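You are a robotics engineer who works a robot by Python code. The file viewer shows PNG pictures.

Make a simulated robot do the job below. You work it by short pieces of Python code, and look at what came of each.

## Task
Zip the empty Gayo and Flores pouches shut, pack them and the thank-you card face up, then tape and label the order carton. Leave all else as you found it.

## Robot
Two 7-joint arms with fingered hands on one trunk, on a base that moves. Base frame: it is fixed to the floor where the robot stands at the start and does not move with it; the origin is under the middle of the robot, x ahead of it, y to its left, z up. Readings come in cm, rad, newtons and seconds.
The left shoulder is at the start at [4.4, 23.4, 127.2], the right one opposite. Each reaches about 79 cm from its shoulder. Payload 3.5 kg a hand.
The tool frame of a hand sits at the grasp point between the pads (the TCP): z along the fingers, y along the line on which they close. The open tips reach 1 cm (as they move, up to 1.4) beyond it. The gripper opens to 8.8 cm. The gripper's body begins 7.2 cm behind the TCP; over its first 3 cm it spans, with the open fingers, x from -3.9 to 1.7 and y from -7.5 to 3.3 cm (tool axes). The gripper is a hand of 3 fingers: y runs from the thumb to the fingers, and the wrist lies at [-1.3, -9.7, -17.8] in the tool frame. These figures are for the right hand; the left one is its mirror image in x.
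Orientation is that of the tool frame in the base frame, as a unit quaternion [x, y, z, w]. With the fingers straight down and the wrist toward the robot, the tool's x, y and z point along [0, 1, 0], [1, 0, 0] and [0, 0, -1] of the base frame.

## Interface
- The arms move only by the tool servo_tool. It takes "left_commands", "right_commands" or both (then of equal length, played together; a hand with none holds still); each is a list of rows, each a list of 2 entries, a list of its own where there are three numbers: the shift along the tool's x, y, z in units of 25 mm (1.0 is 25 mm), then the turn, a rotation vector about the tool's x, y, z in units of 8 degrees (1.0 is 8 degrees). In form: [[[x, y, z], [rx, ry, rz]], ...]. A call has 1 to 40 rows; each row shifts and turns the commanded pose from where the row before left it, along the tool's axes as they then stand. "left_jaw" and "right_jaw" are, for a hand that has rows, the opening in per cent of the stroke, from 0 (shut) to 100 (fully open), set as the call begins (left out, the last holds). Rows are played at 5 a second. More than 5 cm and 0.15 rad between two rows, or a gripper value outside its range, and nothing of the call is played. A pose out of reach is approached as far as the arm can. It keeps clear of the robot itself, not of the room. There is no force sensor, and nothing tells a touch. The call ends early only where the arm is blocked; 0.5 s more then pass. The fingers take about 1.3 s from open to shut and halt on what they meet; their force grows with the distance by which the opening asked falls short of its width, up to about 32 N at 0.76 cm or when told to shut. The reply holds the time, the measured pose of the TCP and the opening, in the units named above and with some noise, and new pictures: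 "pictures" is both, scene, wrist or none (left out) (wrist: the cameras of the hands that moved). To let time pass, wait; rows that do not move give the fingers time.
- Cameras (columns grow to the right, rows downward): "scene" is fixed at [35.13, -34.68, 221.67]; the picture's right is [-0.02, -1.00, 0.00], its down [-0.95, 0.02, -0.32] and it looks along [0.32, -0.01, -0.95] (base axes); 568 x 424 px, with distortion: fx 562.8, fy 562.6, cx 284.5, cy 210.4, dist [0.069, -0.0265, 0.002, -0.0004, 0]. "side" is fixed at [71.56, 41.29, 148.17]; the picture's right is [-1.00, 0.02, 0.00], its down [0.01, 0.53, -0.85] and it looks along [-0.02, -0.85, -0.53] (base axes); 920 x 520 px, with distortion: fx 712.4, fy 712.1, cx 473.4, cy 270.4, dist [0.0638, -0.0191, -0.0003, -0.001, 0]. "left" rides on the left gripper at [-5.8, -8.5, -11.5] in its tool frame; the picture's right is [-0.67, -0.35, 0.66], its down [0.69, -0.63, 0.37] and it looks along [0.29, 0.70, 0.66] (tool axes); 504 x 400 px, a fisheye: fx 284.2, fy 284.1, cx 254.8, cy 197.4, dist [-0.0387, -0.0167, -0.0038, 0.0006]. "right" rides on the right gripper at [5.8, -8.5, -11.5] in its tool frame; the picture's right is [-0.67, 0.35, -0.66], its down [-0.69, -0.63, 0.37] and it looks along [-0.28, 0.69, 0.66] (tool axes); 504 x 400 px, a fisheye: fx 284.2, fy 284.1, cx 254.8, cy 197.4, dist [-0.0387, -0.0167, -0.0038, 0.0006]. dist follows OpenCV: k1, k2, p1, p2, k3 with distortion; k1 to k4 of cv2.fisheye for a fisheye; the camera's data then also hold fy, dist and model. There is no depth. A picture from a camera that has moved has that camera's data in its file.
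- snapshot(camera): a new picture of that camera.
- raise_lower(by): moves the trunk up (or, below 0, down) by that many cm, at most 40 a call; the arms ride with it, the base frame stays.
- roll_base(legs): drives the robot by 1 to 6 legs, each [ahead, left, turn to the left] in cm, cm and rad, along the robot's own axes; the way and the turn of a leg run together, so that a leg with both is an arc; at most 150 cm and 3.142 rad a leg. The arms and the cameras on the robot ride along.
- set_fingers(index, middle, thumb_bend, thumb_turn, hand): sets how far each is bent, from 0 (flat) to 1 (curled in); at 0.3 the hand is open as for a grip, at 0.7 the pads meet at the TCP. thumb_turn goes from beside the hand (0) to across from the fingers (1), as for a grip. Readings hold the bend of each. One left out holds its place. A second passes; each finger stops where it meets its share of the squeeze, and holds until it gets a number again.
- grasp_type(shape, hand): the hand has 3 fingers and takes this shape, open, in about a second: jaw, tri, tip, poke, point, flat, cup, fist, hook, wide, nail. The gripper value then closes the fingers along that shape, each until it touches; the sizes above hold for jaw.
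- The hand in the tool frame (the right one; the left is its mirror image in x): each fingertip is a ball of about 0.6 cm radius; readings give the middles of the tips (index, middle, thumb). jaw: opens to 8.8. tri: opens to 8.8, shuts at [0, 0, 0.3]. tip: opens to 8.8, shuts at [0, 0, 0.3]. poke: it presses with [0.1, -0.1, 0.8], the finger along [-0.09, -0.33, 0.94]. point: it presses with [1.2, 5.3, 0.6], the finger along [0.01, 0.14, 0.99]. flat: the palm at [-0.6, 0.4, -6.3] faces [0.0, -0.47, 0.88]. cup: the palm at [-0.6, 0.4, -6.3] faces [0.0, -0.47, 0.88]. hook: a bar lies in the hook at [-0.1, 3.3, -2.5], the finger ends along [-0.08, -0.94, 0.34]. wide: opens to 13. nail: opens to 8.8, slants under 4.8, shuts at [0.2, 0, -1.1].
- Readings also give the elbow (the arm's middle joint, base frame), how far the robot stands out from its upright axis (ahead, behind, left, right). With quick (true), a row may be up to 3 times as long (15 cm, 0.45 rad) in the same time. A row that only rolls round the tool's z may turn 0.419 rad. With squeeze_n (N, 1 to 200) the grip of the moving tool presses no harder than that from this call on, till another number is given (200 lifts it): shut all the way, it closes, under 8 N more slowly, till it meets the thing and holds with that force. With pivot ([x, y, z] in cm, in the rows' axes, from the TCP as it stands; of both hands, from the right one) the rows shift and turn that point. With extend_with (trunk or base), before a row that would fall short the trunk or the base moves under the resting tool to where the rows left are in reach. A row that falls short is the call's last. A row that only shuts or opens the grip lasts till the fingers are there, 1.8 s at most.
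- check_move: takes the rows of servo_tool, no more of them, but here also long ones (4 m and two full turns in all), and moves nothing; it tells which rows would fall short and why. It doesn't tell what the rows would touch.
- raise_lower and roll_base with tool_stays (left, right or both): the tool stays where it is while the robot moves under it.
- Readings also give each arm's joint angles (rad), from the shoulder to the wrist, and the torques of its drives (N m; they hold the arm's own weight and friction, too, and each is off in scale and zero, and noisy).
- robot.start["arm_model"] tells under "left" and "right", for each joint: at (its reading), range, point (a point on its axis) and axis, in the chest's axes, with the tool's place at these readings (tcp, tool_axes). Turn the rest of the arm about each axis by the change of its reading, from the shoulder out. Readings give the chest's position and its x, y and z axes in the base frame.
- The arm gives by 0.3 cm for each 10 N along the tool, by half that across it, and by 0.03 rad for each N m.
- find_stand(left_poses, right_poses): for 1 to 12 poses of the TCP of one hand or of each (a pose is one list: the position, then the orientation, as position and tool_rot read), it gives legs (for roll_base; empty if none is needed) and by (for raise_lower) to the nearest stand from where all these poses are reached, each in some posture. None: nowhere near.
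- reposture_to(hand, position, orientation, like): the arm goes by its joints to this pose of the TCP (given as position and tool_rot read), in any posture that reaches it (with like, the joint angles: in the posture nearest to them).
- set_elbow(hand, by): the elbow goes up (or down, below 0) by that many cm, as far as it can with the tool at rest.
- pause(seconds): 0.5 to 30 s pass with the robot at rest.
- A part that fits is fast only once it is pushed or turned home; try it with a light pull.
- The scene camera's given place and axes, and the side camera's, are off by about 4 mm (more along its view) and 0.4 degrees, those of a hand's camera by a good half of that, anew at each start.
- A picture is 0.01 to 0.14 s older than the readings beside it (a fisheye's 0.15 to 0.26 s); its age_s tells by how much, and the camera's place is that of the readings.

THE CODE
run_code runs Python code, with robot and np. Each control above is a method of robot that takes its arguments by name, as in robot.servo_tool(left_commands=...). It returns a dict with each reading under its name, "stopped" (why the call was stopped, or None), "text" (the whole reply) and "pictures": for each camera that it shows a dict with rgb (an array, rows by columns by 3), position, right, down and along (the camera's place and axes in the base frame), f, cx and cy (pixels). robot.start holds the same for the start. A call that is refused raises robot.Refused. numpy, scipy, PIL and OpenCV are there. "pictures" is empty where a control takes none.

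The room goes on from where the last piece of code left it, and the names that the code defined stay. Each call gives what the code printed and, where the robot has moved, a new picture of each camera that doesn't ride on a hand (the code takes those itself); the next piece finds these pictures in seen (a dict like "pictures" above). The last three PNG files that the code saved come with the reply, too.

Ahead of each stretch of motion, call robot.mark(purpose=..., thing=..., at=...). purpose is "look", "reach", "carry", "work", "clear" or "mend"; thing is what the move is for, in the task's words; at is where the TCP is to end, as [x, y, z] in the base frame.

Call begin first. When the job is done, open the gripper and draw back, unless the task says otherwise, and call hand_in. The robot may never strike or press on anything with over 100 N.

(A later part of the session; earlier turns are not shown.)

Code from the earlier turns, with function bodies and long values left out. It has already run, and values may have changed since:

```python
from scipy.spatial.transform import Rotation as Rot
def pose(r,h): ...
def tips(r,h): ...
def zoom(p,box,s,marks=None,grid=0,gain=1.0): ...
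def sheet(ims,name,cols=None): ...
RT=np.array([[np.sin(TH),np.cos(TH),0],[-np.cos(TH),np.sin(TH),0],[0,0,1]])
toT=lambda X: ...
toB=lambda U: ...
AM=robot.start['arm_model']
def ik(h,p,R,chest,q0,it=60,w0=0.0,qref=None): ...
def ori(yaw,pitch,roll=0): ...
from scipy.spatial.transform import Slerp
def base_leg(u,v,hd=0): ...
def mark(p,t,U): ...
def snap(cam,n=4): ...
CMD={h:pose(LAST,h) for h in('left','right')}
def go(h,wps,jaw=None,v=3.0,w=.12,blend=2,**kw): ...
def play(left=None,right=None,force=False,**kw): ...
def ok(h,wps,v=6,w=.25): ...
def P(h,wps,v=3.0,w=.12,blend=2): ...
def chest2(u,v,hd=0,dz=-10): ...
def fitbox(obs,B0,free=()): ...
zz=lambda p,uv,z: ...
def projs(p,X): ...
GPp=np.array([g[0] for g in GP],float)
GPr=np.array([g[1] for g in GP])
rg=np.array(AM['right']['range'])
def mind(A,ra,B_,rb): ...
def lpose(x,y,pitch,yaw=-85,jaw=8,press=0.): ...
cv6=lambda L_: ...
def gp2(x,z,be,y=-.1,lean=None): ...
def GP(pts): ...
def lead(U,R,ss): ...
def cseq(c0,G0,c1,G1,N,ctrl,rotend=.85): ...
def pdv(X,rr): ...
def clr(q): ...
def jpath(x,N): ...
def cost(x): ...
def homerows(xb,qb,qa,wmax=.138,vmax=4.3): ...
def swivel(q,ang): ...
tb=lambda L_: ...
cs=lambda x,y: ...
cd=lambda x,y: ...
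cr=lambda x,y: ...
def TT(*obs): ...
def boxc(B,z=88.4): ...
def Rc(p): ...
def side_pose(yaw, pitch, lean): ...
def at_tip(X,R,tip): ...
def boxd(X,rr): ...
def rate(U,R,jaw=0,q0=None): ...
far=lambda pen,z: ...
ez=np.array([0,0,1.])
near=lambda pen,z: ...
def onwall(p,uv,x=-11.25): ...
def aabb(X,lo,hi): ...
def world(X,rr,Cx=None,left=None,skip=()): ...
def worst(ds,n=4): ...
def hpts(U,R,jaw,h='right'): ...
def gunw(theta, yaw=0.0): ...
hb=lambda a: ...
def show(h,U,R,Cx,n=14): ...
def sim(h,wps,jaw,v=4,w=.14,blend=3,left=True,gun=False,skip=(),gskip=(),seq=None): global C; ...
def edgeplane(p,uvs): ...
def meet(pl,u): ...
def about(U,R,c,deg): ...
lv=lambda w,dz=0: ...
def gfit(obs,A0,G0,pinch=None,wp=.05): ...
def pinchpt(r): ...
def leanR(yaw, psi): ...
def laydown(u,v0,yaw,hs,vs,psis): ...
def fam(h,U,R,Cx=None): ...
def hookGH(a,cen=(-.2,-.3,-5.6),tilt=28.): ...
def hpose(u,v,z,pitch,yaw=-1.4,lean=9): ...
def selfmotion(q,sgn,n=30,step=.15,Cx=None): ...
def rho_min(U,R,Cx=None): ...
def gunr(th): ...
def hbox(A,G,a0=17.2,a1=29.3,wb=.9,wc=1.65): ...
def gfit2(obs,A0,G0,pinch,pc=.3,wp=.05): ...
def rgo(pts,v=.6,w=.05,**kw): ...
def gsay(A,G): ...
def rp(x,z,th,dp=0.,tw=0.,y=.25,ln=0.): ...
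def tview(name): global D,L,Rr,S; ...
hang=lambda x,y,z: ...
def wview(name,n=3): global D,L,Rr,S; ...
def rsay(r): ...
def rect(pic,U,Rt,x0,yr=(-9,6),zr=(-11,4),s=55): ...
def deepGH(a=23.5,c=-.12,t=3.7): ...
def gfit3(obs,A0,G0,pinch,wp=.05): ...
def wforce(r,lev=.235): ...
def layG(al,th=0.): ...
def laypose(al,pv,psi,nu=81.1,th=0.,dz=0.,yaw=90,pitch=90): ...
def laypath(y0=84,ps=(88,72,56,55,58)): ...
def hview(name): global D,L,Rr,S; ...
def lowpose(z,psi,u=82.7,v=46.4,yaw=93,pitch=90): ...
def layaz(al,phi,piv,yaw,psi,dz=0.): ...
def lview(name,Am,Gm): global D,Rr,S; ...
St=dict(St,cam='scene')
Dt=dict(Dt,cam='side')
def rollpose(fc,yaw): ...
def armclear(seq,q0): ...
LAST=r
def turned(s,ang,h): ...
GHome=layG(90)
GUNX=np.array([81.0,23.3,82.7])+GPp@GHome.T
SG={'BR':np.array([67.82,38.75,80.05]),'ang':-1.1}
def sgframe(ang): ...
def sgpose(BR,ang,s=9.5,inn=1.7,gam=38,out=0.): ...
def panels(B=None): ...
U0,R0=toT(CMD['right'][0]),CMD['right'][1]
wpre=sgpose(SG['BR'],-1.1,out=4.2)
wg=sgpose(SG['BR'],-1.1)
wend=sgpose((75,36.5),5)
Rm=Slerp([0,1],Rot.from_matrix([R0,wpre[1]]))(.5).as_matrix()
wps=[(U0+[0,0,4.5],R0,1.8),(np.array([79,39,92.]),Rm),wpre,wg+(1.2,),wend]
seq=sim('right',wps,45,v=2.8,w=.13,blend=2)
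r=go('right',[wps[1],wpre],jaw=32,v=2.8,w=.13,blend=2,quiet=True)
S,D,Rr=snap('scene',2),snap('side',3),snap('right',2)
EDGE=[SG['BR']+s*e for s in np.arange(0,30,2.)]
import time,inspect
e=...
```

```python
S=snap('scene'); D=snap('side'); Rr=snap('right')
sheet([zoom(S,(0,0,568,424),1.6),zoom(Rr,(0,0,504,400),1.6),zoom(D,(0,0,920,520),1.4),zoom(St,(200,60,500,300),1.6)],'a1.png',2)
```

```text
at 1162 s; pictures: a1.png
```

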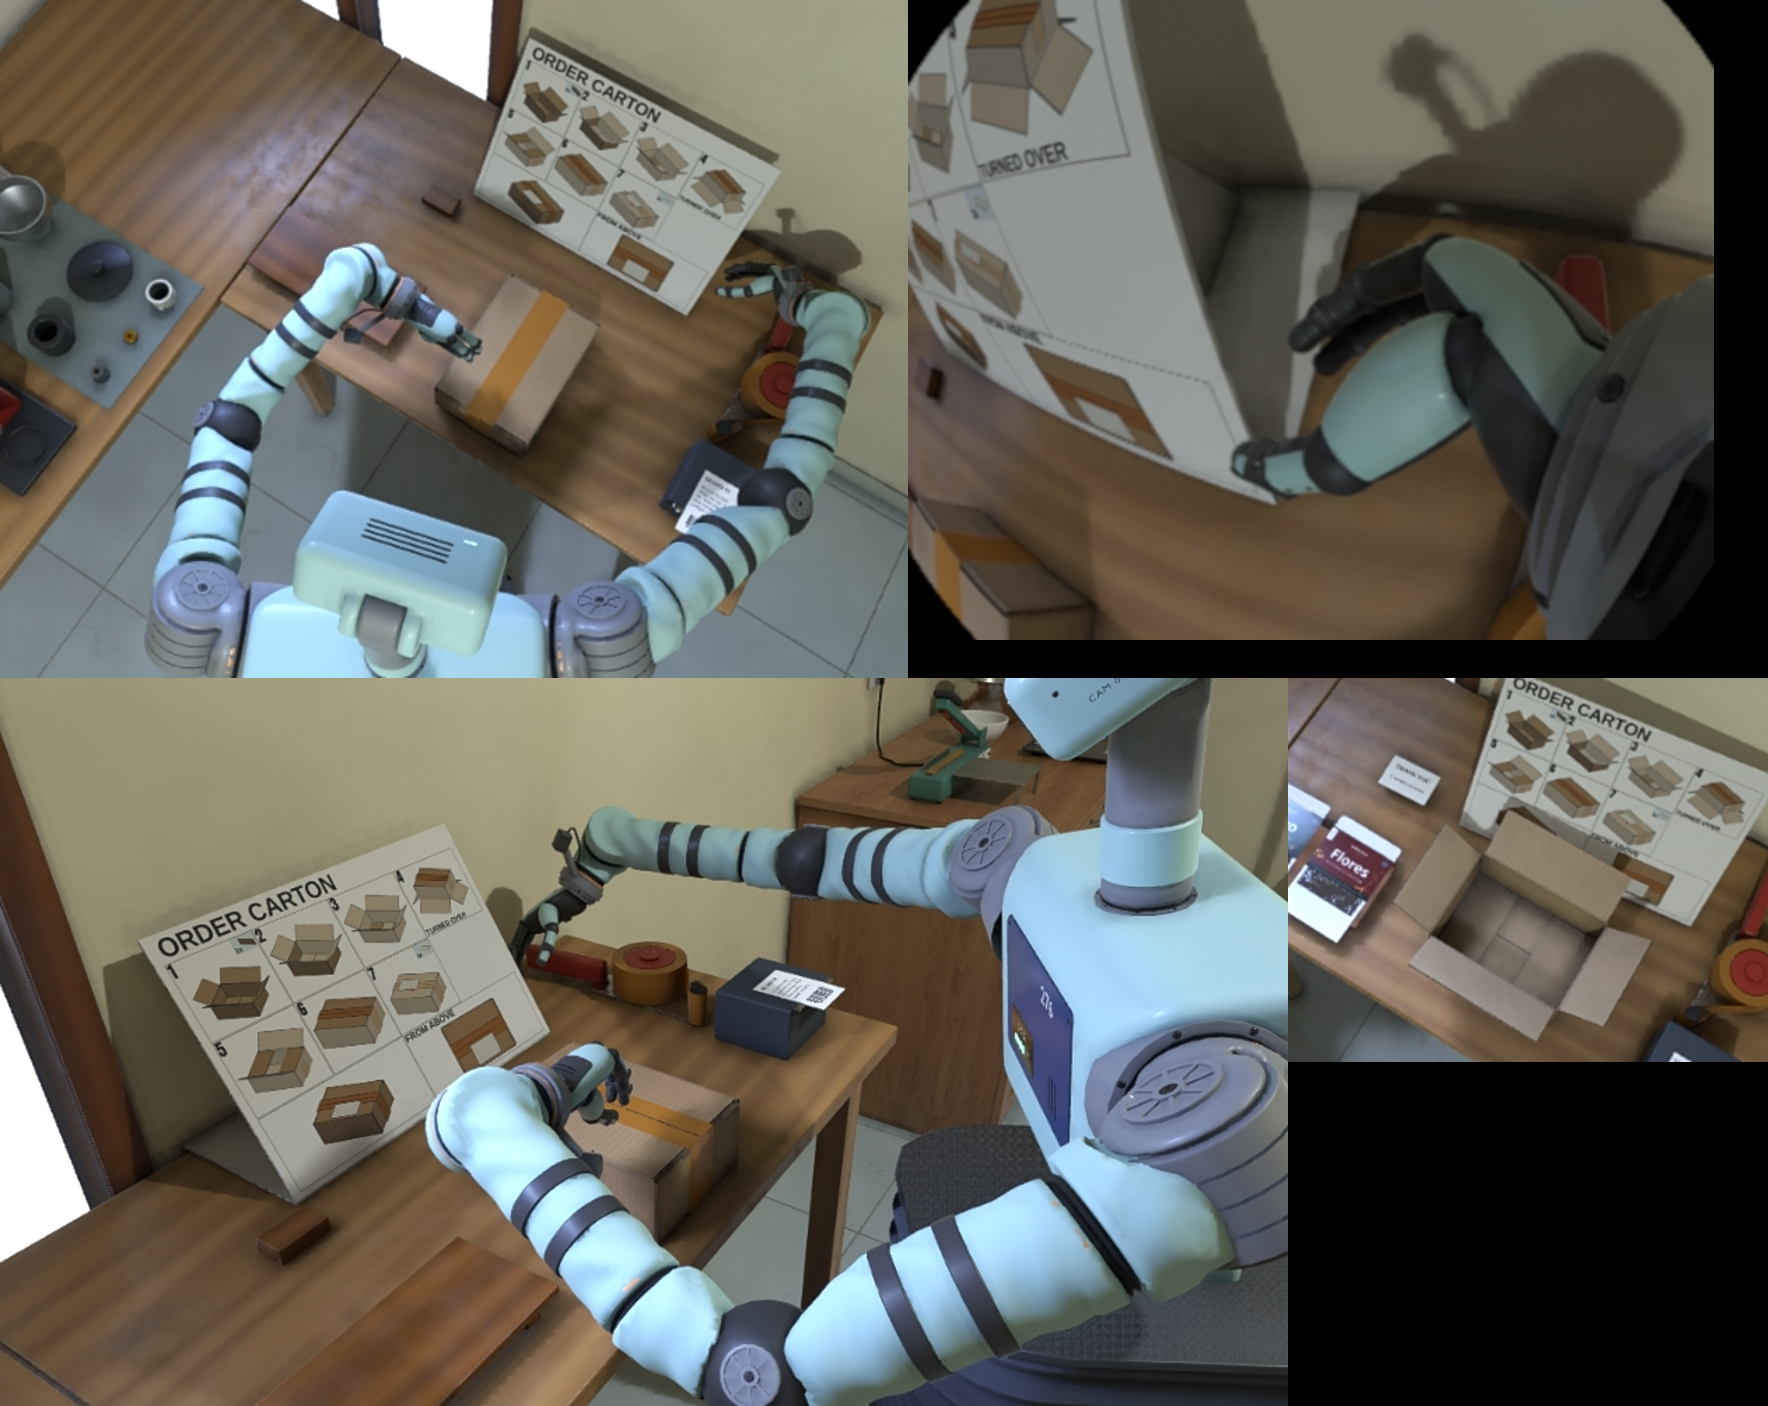

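```python
wg=sgpose(SG['BR'],-1.1)
mark('mend','sign',wg[0])
r=go('right',[wg],v=1.2,squeeze_n=18)
r=play(right=[CMD['right']],rj=0,squeeze_n=18); rsay(r)
S=snap('scene'); D=snap('side'); Rr=snap('right')
sheet([zoom(S,(260,10,568,260),2.6),zoom(Rr,(0,0,504,400),1.6),zoom(D,(60,60,560,420),2.4)],'a2.png',2)
```

```text
t 1164.0 stopped: None
  right tcp [65.99 43.62 88.55] z [-0.8  -0.29 -0.53] y [ 0.01  0.87 -0.49] w 4.15 bend [0.5, 0.51, 0.51, 1.0] 
     q [ 0.94  1.06 -0.44  0.8   2.1  -1.29  1.04] elb [ 87.  11. 103.]
   off right [-0.4  -0.07  0.06] [-0.03  0.18  0.03]
t 1166.7 stopped: None
  right tcp [66.   43.65 88.53] z [-0.79 -0.29 -0.53] y [ 0.01  0.87 -0.49] w 0.02 bend [0.69, 0.71, 0.68, 1.0] 
     q [ 0.94  1.06 -0.44  0.81  2.1  -1.29  1.04] elb [ 87.  11. 104.]
   off right [-0.39 -0.03  0.04] [-0.17  0.16  0.11]
t 1166.7 None off [-0.39 -0.03  0.04] rot [-0.17  0.16  0.11] tips [[0.6, 0.24, 0.34], [-0.97, 0.24, 0.18], [0.02, -0.73, 0.14]] tq [12.35, 11.31, 4.34, 2.63, 0.46, 0.39, -0.02] Loff [ 0.02 -0.06 -0.1 ]
at 1167 s; pictures: scene, side, a2.png
```

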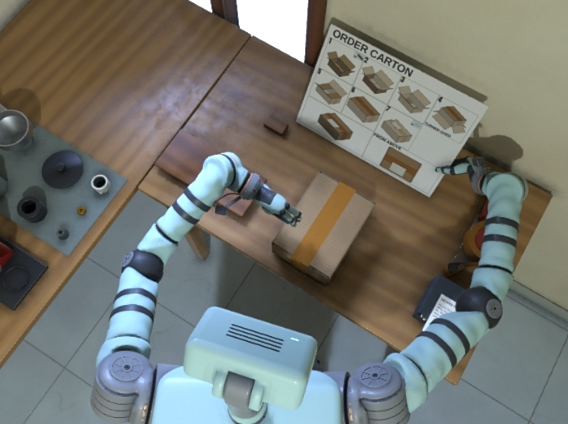

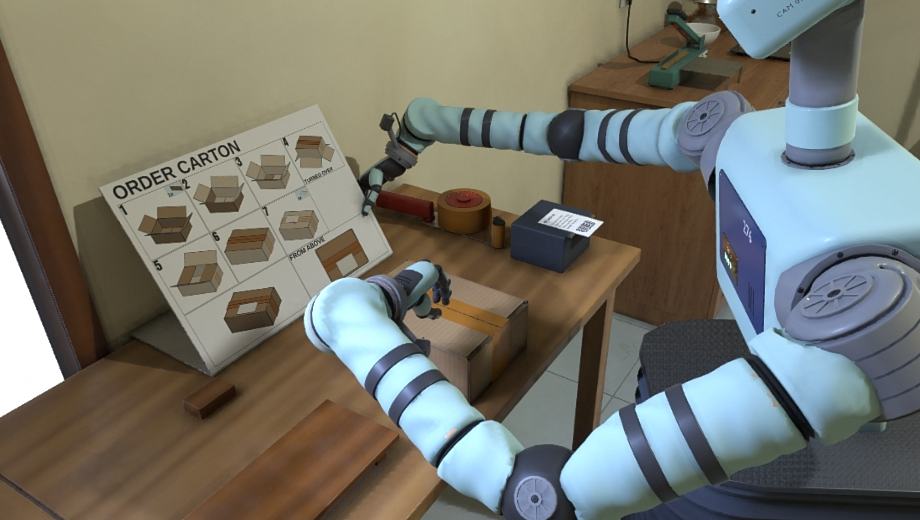

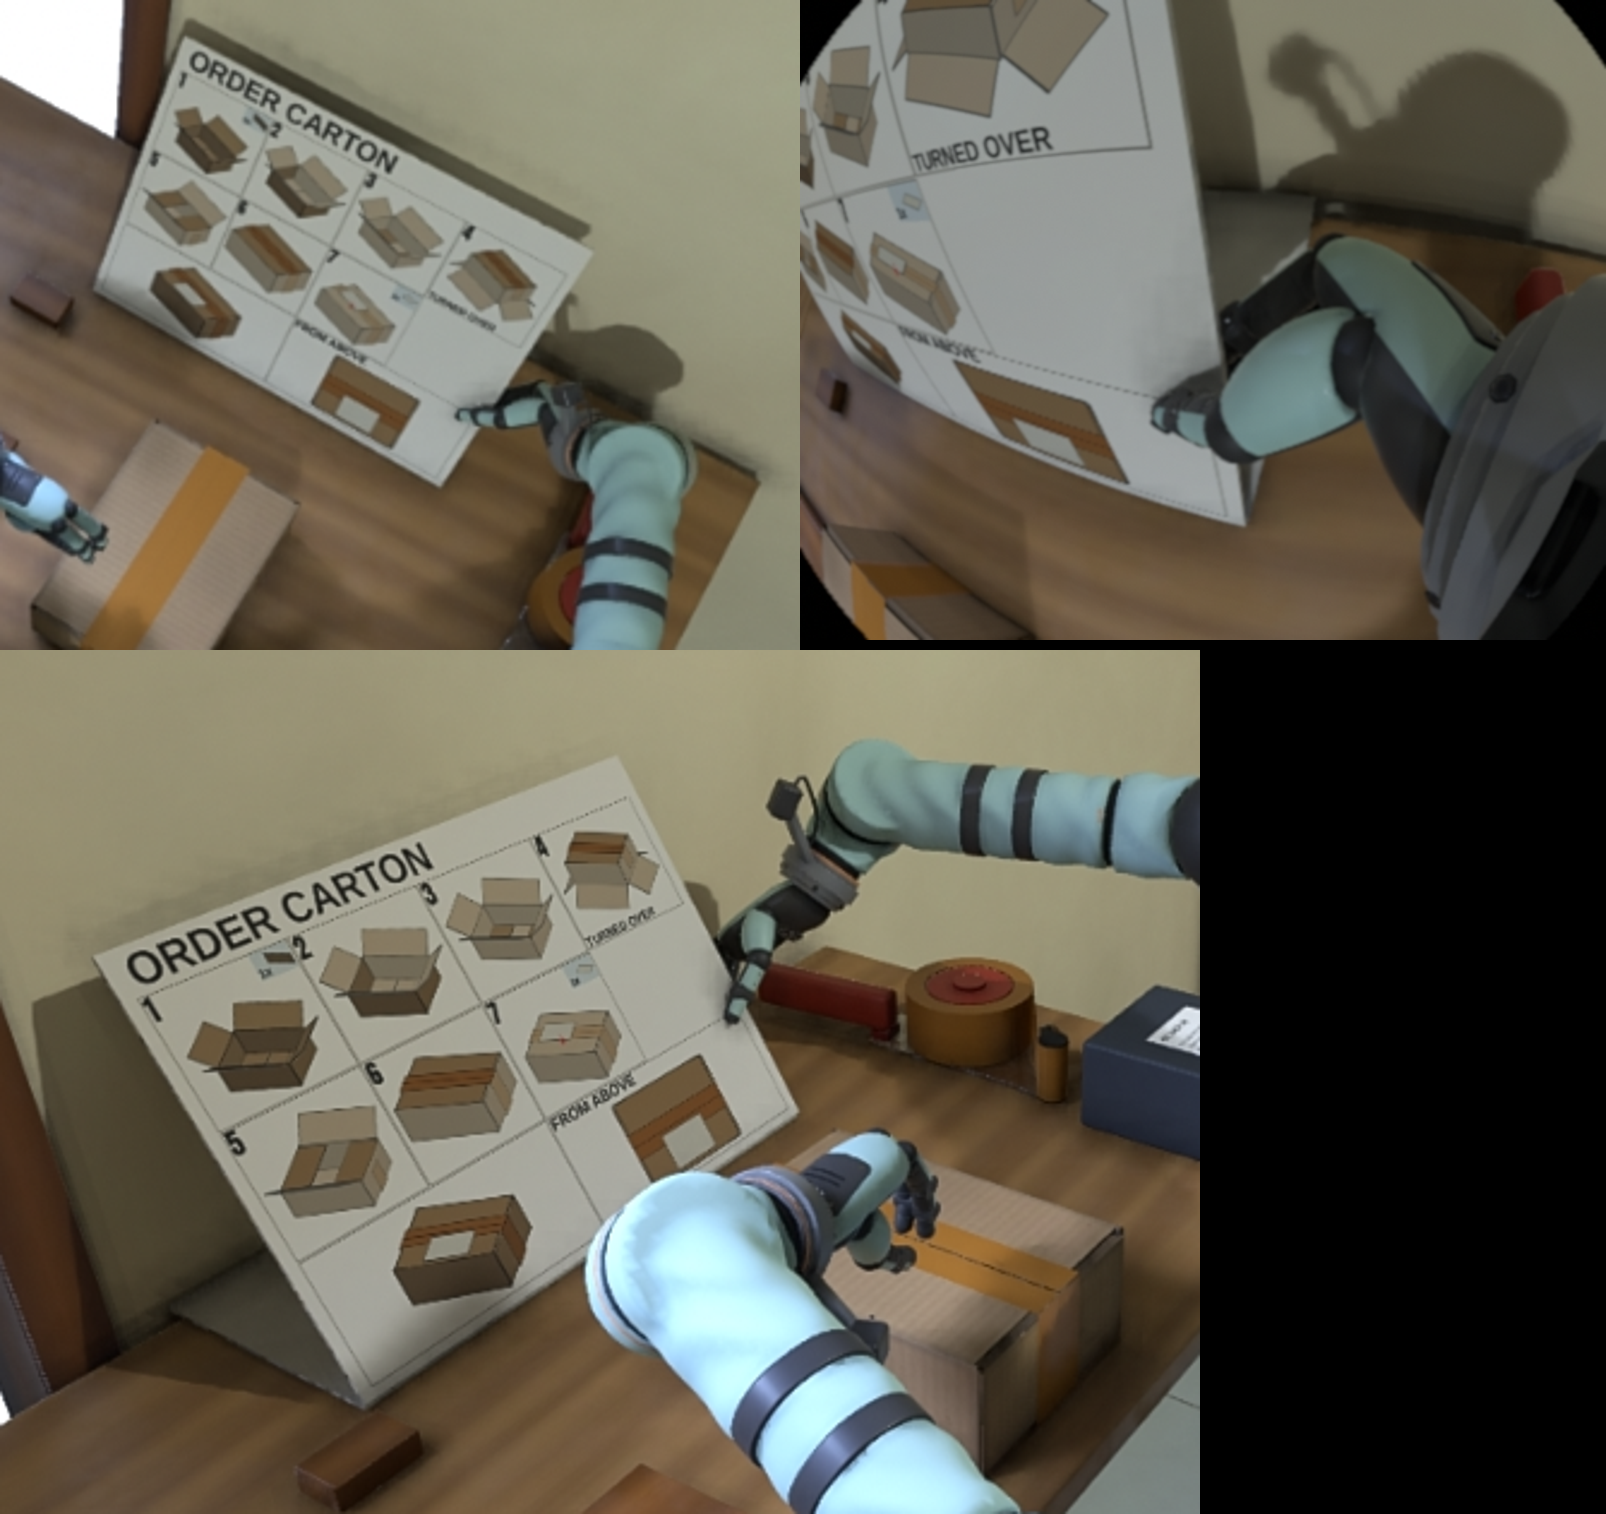

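```python
w1=sgpose((69.5,35.0),0); w2=sgpose((74.6,34.0),2); w3=sgpose((75.0,37.2),6)
print(ok('right',[w1,w2,w3]))
seq=sim('right',[w1,w2,w3],2,v=1.2,skip=('sign',))
mark('mend','sign',w3[0])
r=go('right',[w1,w2],v=1.0,blend=1.5); rsay(r)
S=snap('scene'); D=snap('side'); Rr=snap('right')
sheet([zoom(S,(260,10,568,260),2.8,marks=[(307,151.5),(451.3,214.7)],grid=20),zoom(Rr,(0,0,504,400),1.6),zoom(D,(60,60,560,420),2.4)],'a3.png',2)
```

```text
(True, [1, 2, 3], 'every row is in reach')
rows 14 err 0.00 margin [1.81 1.38 2.13 0.57 0.76 1.17 1.86] end q [ 0.91  0.98  0.05  0.61  1.94 -1.69  0.89] max dq 0.12
 hand [('table', (6.7, 6, 0)), ('wall', (7.5, 5, 0)), ('box', (16.7, 2, 4)), ('disp', (17.2, 14, 7))]
 arm [('disp', (6.9, 0, 8)), ('label', (7.1, 0, 9)), ('sign', (11.9, 8, 0))]
t 1169.4 stopped: None
  right tcp [72.66 38.81 88.7 ] z [-0.78 -0.33 -0.53] y [-0.03  0.87 -0.49] w 0.02 bend [0.7, 0.71, 0.68, 1.0] 
     q [ 0.65  1.25 -0.34  1.07  2.27 -1.27  1.  ] elb [ 94.   7. 104.]
   off right [-0.25 -0.04  0.21] [-0.37  0.21 -0.04]
t 1169.4 None off [-0.25 -0.04  0.21] rot [-0.37  0.21 -0.04] tips [[0.48, 0.32, 0.39], [-0.97, 0.24, 0.18], [0.02, -0.73, 0.14]] tq [10.02, 13.05, 5.63, 1.27, 0.55, 0.27, -0.06] Loff [ 0.03 -0.06 -0.1 ]
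at 1169 s; pictures: scene, side, a3.png
```

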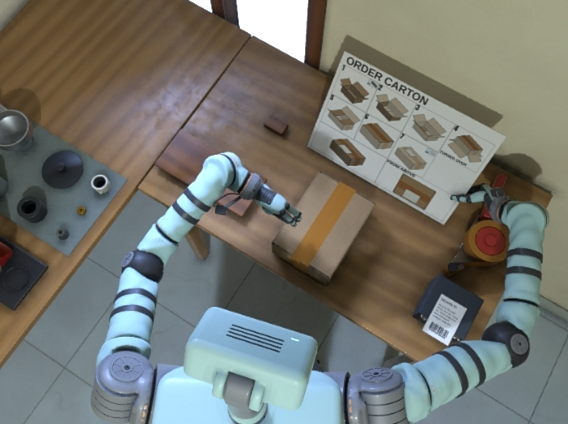

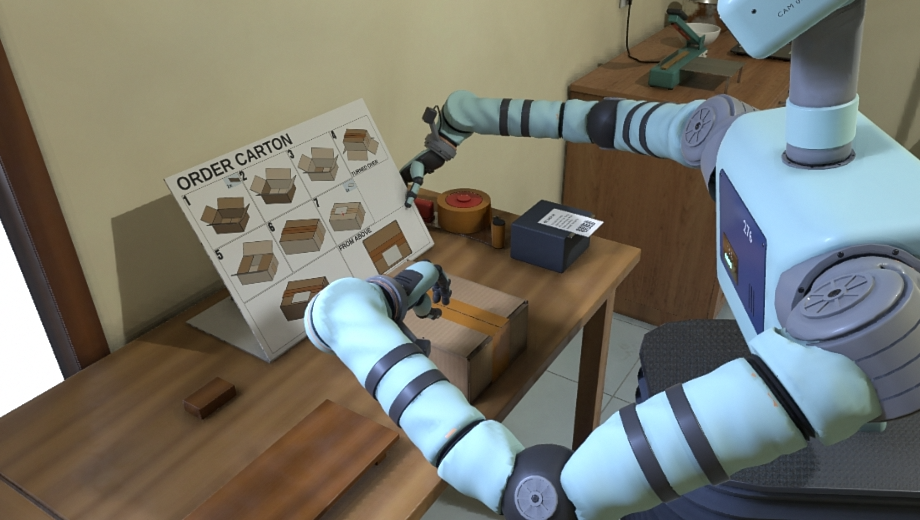

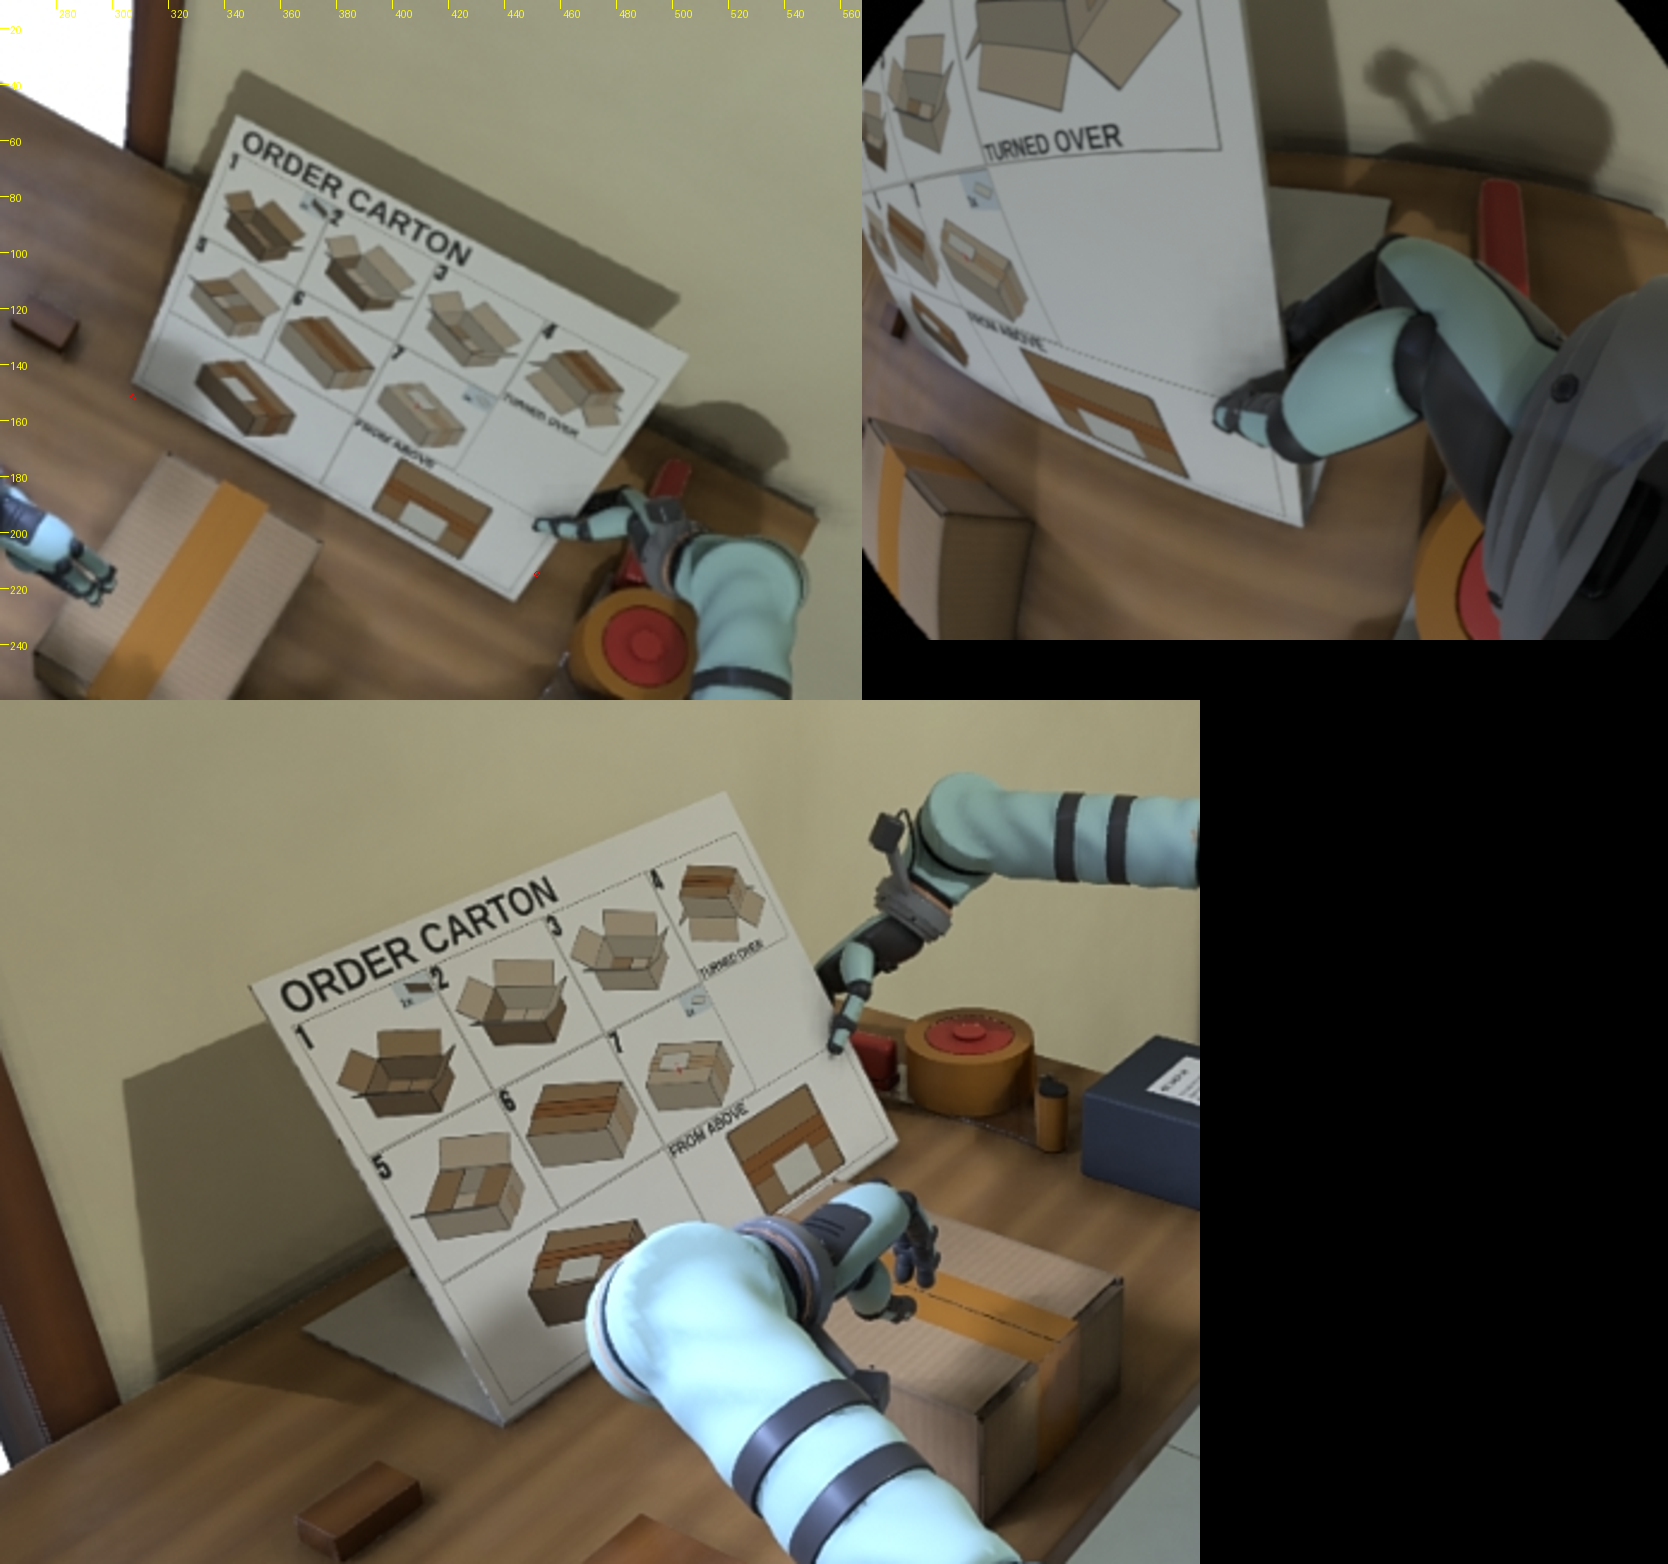

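```python
print(zz(S,(307,146.3),80.),zz(S,(443.5,224.2),80.))
w3=sgpose((75.5,37.4),8)
print(ok('right',[w3]))
r=go('right',[w3],v=.9); rsay(r)
S=snap('scene'); D=snap('side'); Rr=snap('right')
sheet([zoom(S,(260,10,568,260),2.8,marks=[(307,151.5),(451.3,214.7)],grid=20),zoom(St,(260,10,568,260),2.8,grid=20),zoom(Rr,(0,0,504,400),1.6),zoom(D,(60,60,560,420),2.)],'a4.png',2)
```

```text
[32.46 34.42 80.  ] [74.43 33.95 80.  ]
(True, [1], 'every row is in reach')
t 1171.1 stopped: None
  right tcp [73.   42.12 88.65] z [-0.74 -0.41 -0.53] y [-0.12  0.86 -0.49] w 0.02 bend [0.7, 0.71, 0.68, 1.0] 
     q [ 0.97  1.09 -0.39  0.56  2.31 -1.57  0.79] elb [ 87.  12. 104.]
   off right [-0.31  0.07  0.16] [ 0.03  0.35 -0.01]
t 1171.1 None off [-0.31  0.07  0.16] rot [ 0.03  0.35 -0.01] tips [[0.48, 0.32, 0.39], [-0.92, 0.39, 0.18], [0.02, -0.73, 0.14]] tq [11.66, 11.59, 3.17, 2.79, 0.6, 0.37, -0.01] Loff [ 0.05 -0.08 -0.09]
at 1171 s; pictures: scene, side, a4.png
```

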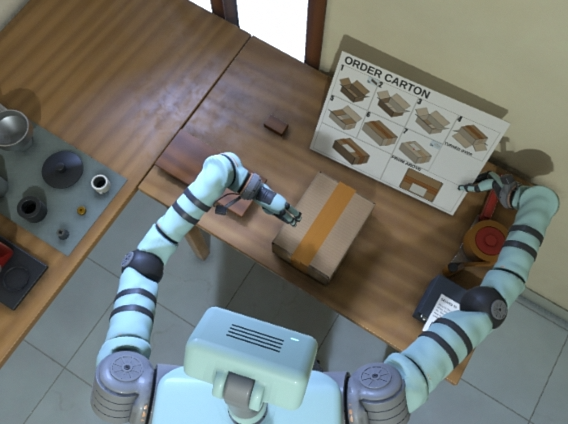

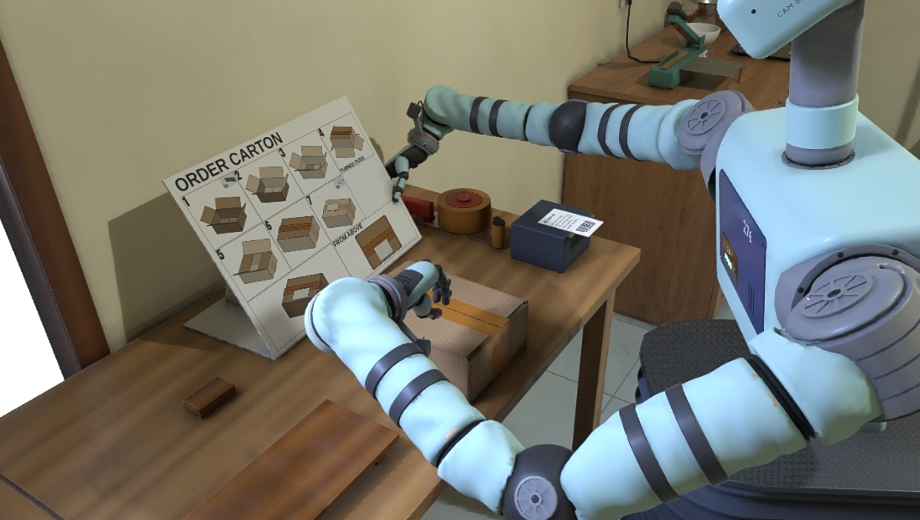

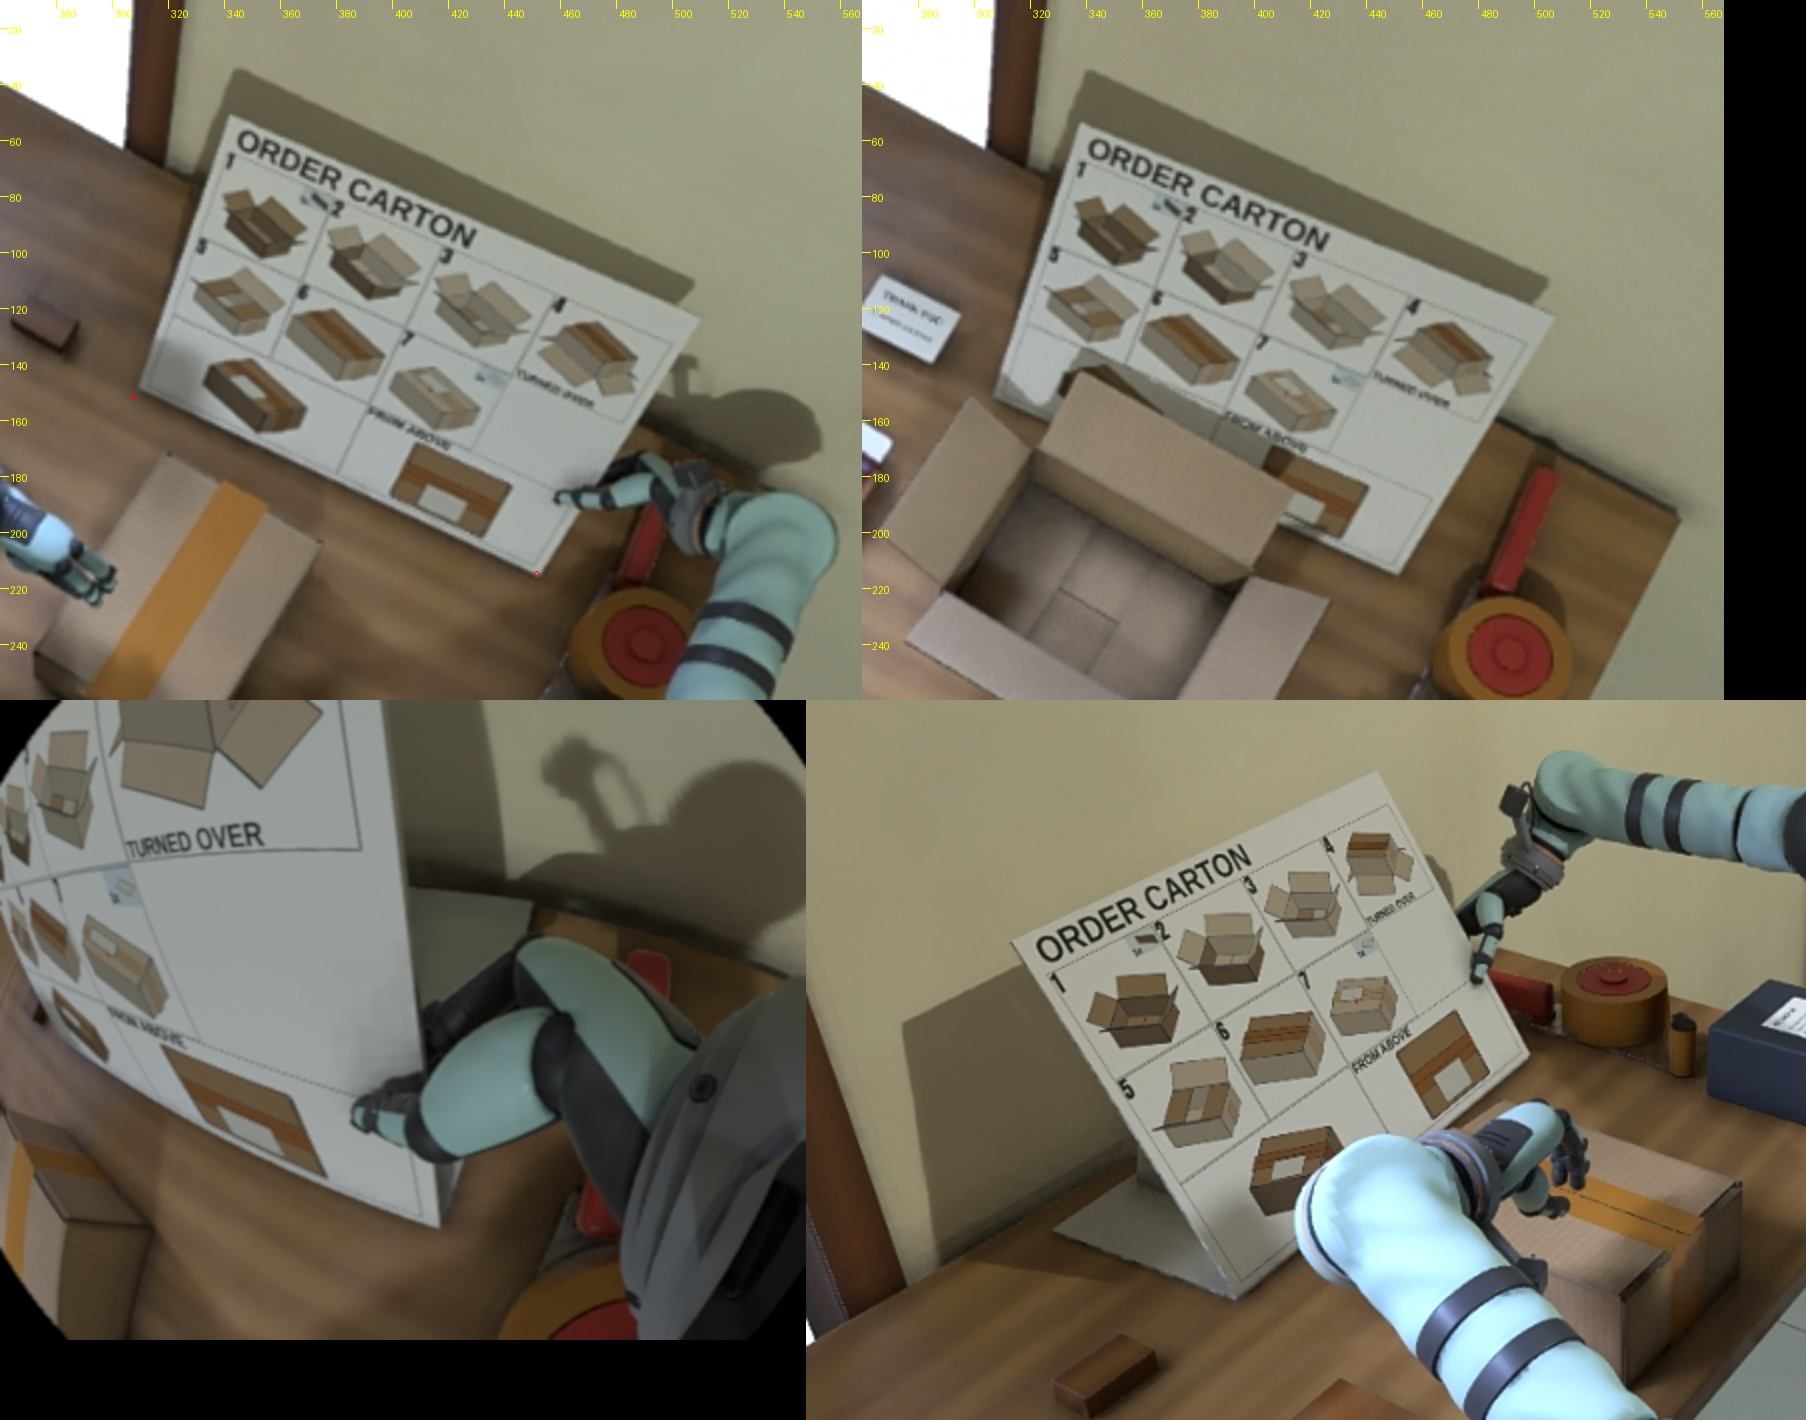

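```python
BLs=zz(S,(309.5,149),80.); BRs=zz(S,(452.8,214.4),80.); print(BLs,BRs)
SG={'BR':np.array([BRs[0],BRs[1],80.05]),'ang':float(np.degrees(np.arctan2(*(BRs-BLs)[1::-1])))}; print(SG)
print(LAST['text'])
```

```text
[33.46 34.09 80.  ] [75.28 37.66 80.  ]
{'BR': array([75.28, 37.66, 80.05]), 'ang': 4.879273783006718}
time_s: 1171.1
left_position: [74.58, -37.8, 93.89]
left_tool_rot: [0.927, -0.231, -0.076, 0.287]
left_width: 0.72
left_shape: jaw
left_bend: [0.67, 0.67, 0.66, 1.0]
left_fingertips: [[-0.52, 0.95, 0.29], [0.88, 0.82, 0.3], [-0.04, -0.98, 0.21]]
left_joint angles: [1.1, 0.346, -0.534, 1.307, 2.429, -1.665, -0.642]
left_joint torques: [14.36, 1.19, 3.99, 3.21, 0.6, 0.13, 0.09]
left_elbow: [63.44, -3.77, 96.18]
right_position: [84.58, -81.36, 88.65]
right_tool_rot: [0.792, 0.372, 0.239, -0.42]
right_width: 0.02
right_shape: wide
right_bend: [0.7, 0.71, 0.68, 1.0]
right_fingertips: [[0.48, 0.32, 0.39], [-0.92, 0.39, 0.18], [0.02, -0.73, 0.14]]
right_joint angles: [0.972, 1.093, -0.387, 0.564, 2.307, -1.566, 0.785]
right_joint torques: [11.66, 11.59, 3.17, 2.79, 0.6, 0.37, -0.01]
right_elbow: [51.22, -76.52, 104.5]
right joints allow a turn about the tool's z of: [0.524, -0.349]
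trunk travel left (down, up): [-19.5, 25.9]
robot x, y, heading: [27.88, -28.39, -0.07]
stands out: [63.9, 25.9, 34.4, 67.2]
chest position: [30.47, -28.55, 111.64]
chest axes: [[0.9811, -0.0676, -0.1815], [0.0691, 0.9976, 0.0018], [0.1809, -0.0143, 0.9834]]
at 1171 s; pictures: none, as the robot has not moved
```

```python
import itertools
qR=np.array(LAST['right_joint angles']); qL=np.array(LAST['left_joint angles'])
print(rg.round(2).tolist(), np.array(AM['left']['range']).round(2).tolist())
RP=[(np.array([84.3,0,88.6]),ori(0,15)),(np.array([84.3,6.2,87.4]),ori(0,15)),(np.array([84.3,2,90.]),ori(0,17)),(np.array([70,6,93.]),ori(0,22)),(np.array([52.7,11.3,93.]),ori(-1.4,28)),(np.array([52.7,11.3,90.3]),ori(-1.4,30)),(np.array([52.7,5,92.]),ori(-1.4,30))]
LP=[lpose(4,-4,55),lpose(4,-7,55),lpose(-5,-7,55),lpose(-5,-1,55),lpose(5,-1,55)]
def mg(h,Q):
    r_=np.array(AM[h]['range']); return np.minimum(Q-r_[:,0],r_[:,1]-Q).min(0)
res=[]
t0=time.time()
for u,v,hd,dz in itertools.product((54,58,61),(-40,-44,-48),(-8,5,18,29),(-14,-8,-2)):
    Cx=chest2(u,v,hd,dz); q=np.array([0.3,.6,-.2,1.5,2.,-1.2,0.]); Q=[];E=0
    for U,R in RP:
        q,e,Pj=ik('right',toB(U),R,Cx,q,it=40,w0=.05); Q.append(q); E=max(E,e)
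        if E>.3: break
    if E>.3: continue
    ql=qL.copy(); QL=[]
    for U,R in LP:
        ql,e,Pj=ik('left',toB(U),R,Cx,ql,it=40,w0=.05); QL.append(ql); E=max(E,e)
    if E>.3: continue
    res.append((min(mg('right',np.array(Q)).min(),mg('left',np.array(QL)).min()),u,v,hd,dz,mg('right',np.array(Q)).round(2).tolist(),mg('left',np.array(QL)).min().round(2),Q[1].round(2).tolist()))
res.sort(key=lambda r:-r[0])
print(time.time()-t0,len(res))
for r_ in res[:25]: print(r_)
D=snap('side',8); S=snap('scene',8)
sheet([zoom(D,(490,180,630,290),7),zoom(Dt,(490,180,630,290),7)],'a5.png',2)
```

```text
[[-1.15, 2.97], [-0.4, 2.57], [-2.57, 2.57], [0.03, 2.51], [-2.86, 2.86], [-2.86, 2.86], [-3.0, 3.0]] [[-1.15, 2.97], [-0.4, 2.57], [-2.57, 2.57], [0.03, 2.51], [-2.86, 2.86], [-2.86, 2.86], [-3.0, 3.0]]
15.517415285110474 7
(np.float64(0.15704677366607336), 54, -40, 5, -8, [0.72, 0.16, 1.82, 0.39, 1.52, 1.91, 0.89], np.float64(0.36), [-0.23, 0.57, -0.24, 1.81, 0.75, 0.84, -0.75])
(np.float64(0.14218767734683763), 58, -40, 5, -8, [0.74, 0.14, 1.74, 0.42, 1.57, 1.76, 0.87], np.float64(0.37), [-0.22, 0.47, -0.27, 1.84, 0.73, 0.8, -0.83])
(np.float64(0.12592302996536214), 61, -40, 5, -8, [0.75, 0.13, 1.69, 0.46, 1.6, 1.64, 0.85], np.float64(0.32), [-0.21, 0.38, -0.28, 1.85, 0.69, 0.76, -0.86])
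(np.float64(0.11887165939066086), 58, -44, -8, -8, [1.13, 0.12, 1.62, 0.67, 1.44, 1.71, 0.94], np.float64(0.61), [0.16, 0.46, -0.5, 1.6, 0.82, 0.75, -0.83])
(np.float64(0.11296887184451165), 58, -40, -8, -8, [1.01, 0.11, 1.58, 0.57, 1.51, 1.73, 0.9], np.float64(0.71), [0.04, 0.48, -0.49, 1.72, 0.79, 0.76, -0.85])
(np.float64(0.09077316466782331), 61, -40, -8, -8, [1.0, 0.09, 1.51, 0.56, 1.51, 1.6, 0.89], np.float64(0.66), [0.04, 0.4, -0.5, 1.72, 0.77, 0.73, -0.9])
(np.float64(0.0907452780722004), 61, -44, -8, -8, [1.11, 0.09, 1.54, 0.66, 1.44, 1.59, 0.95], np.float64(0.58), [0.15, 0.36, -0.49, 1.6, 0.78, 0.71, -0.87])
at 1171 s; pictures: a5.png
```

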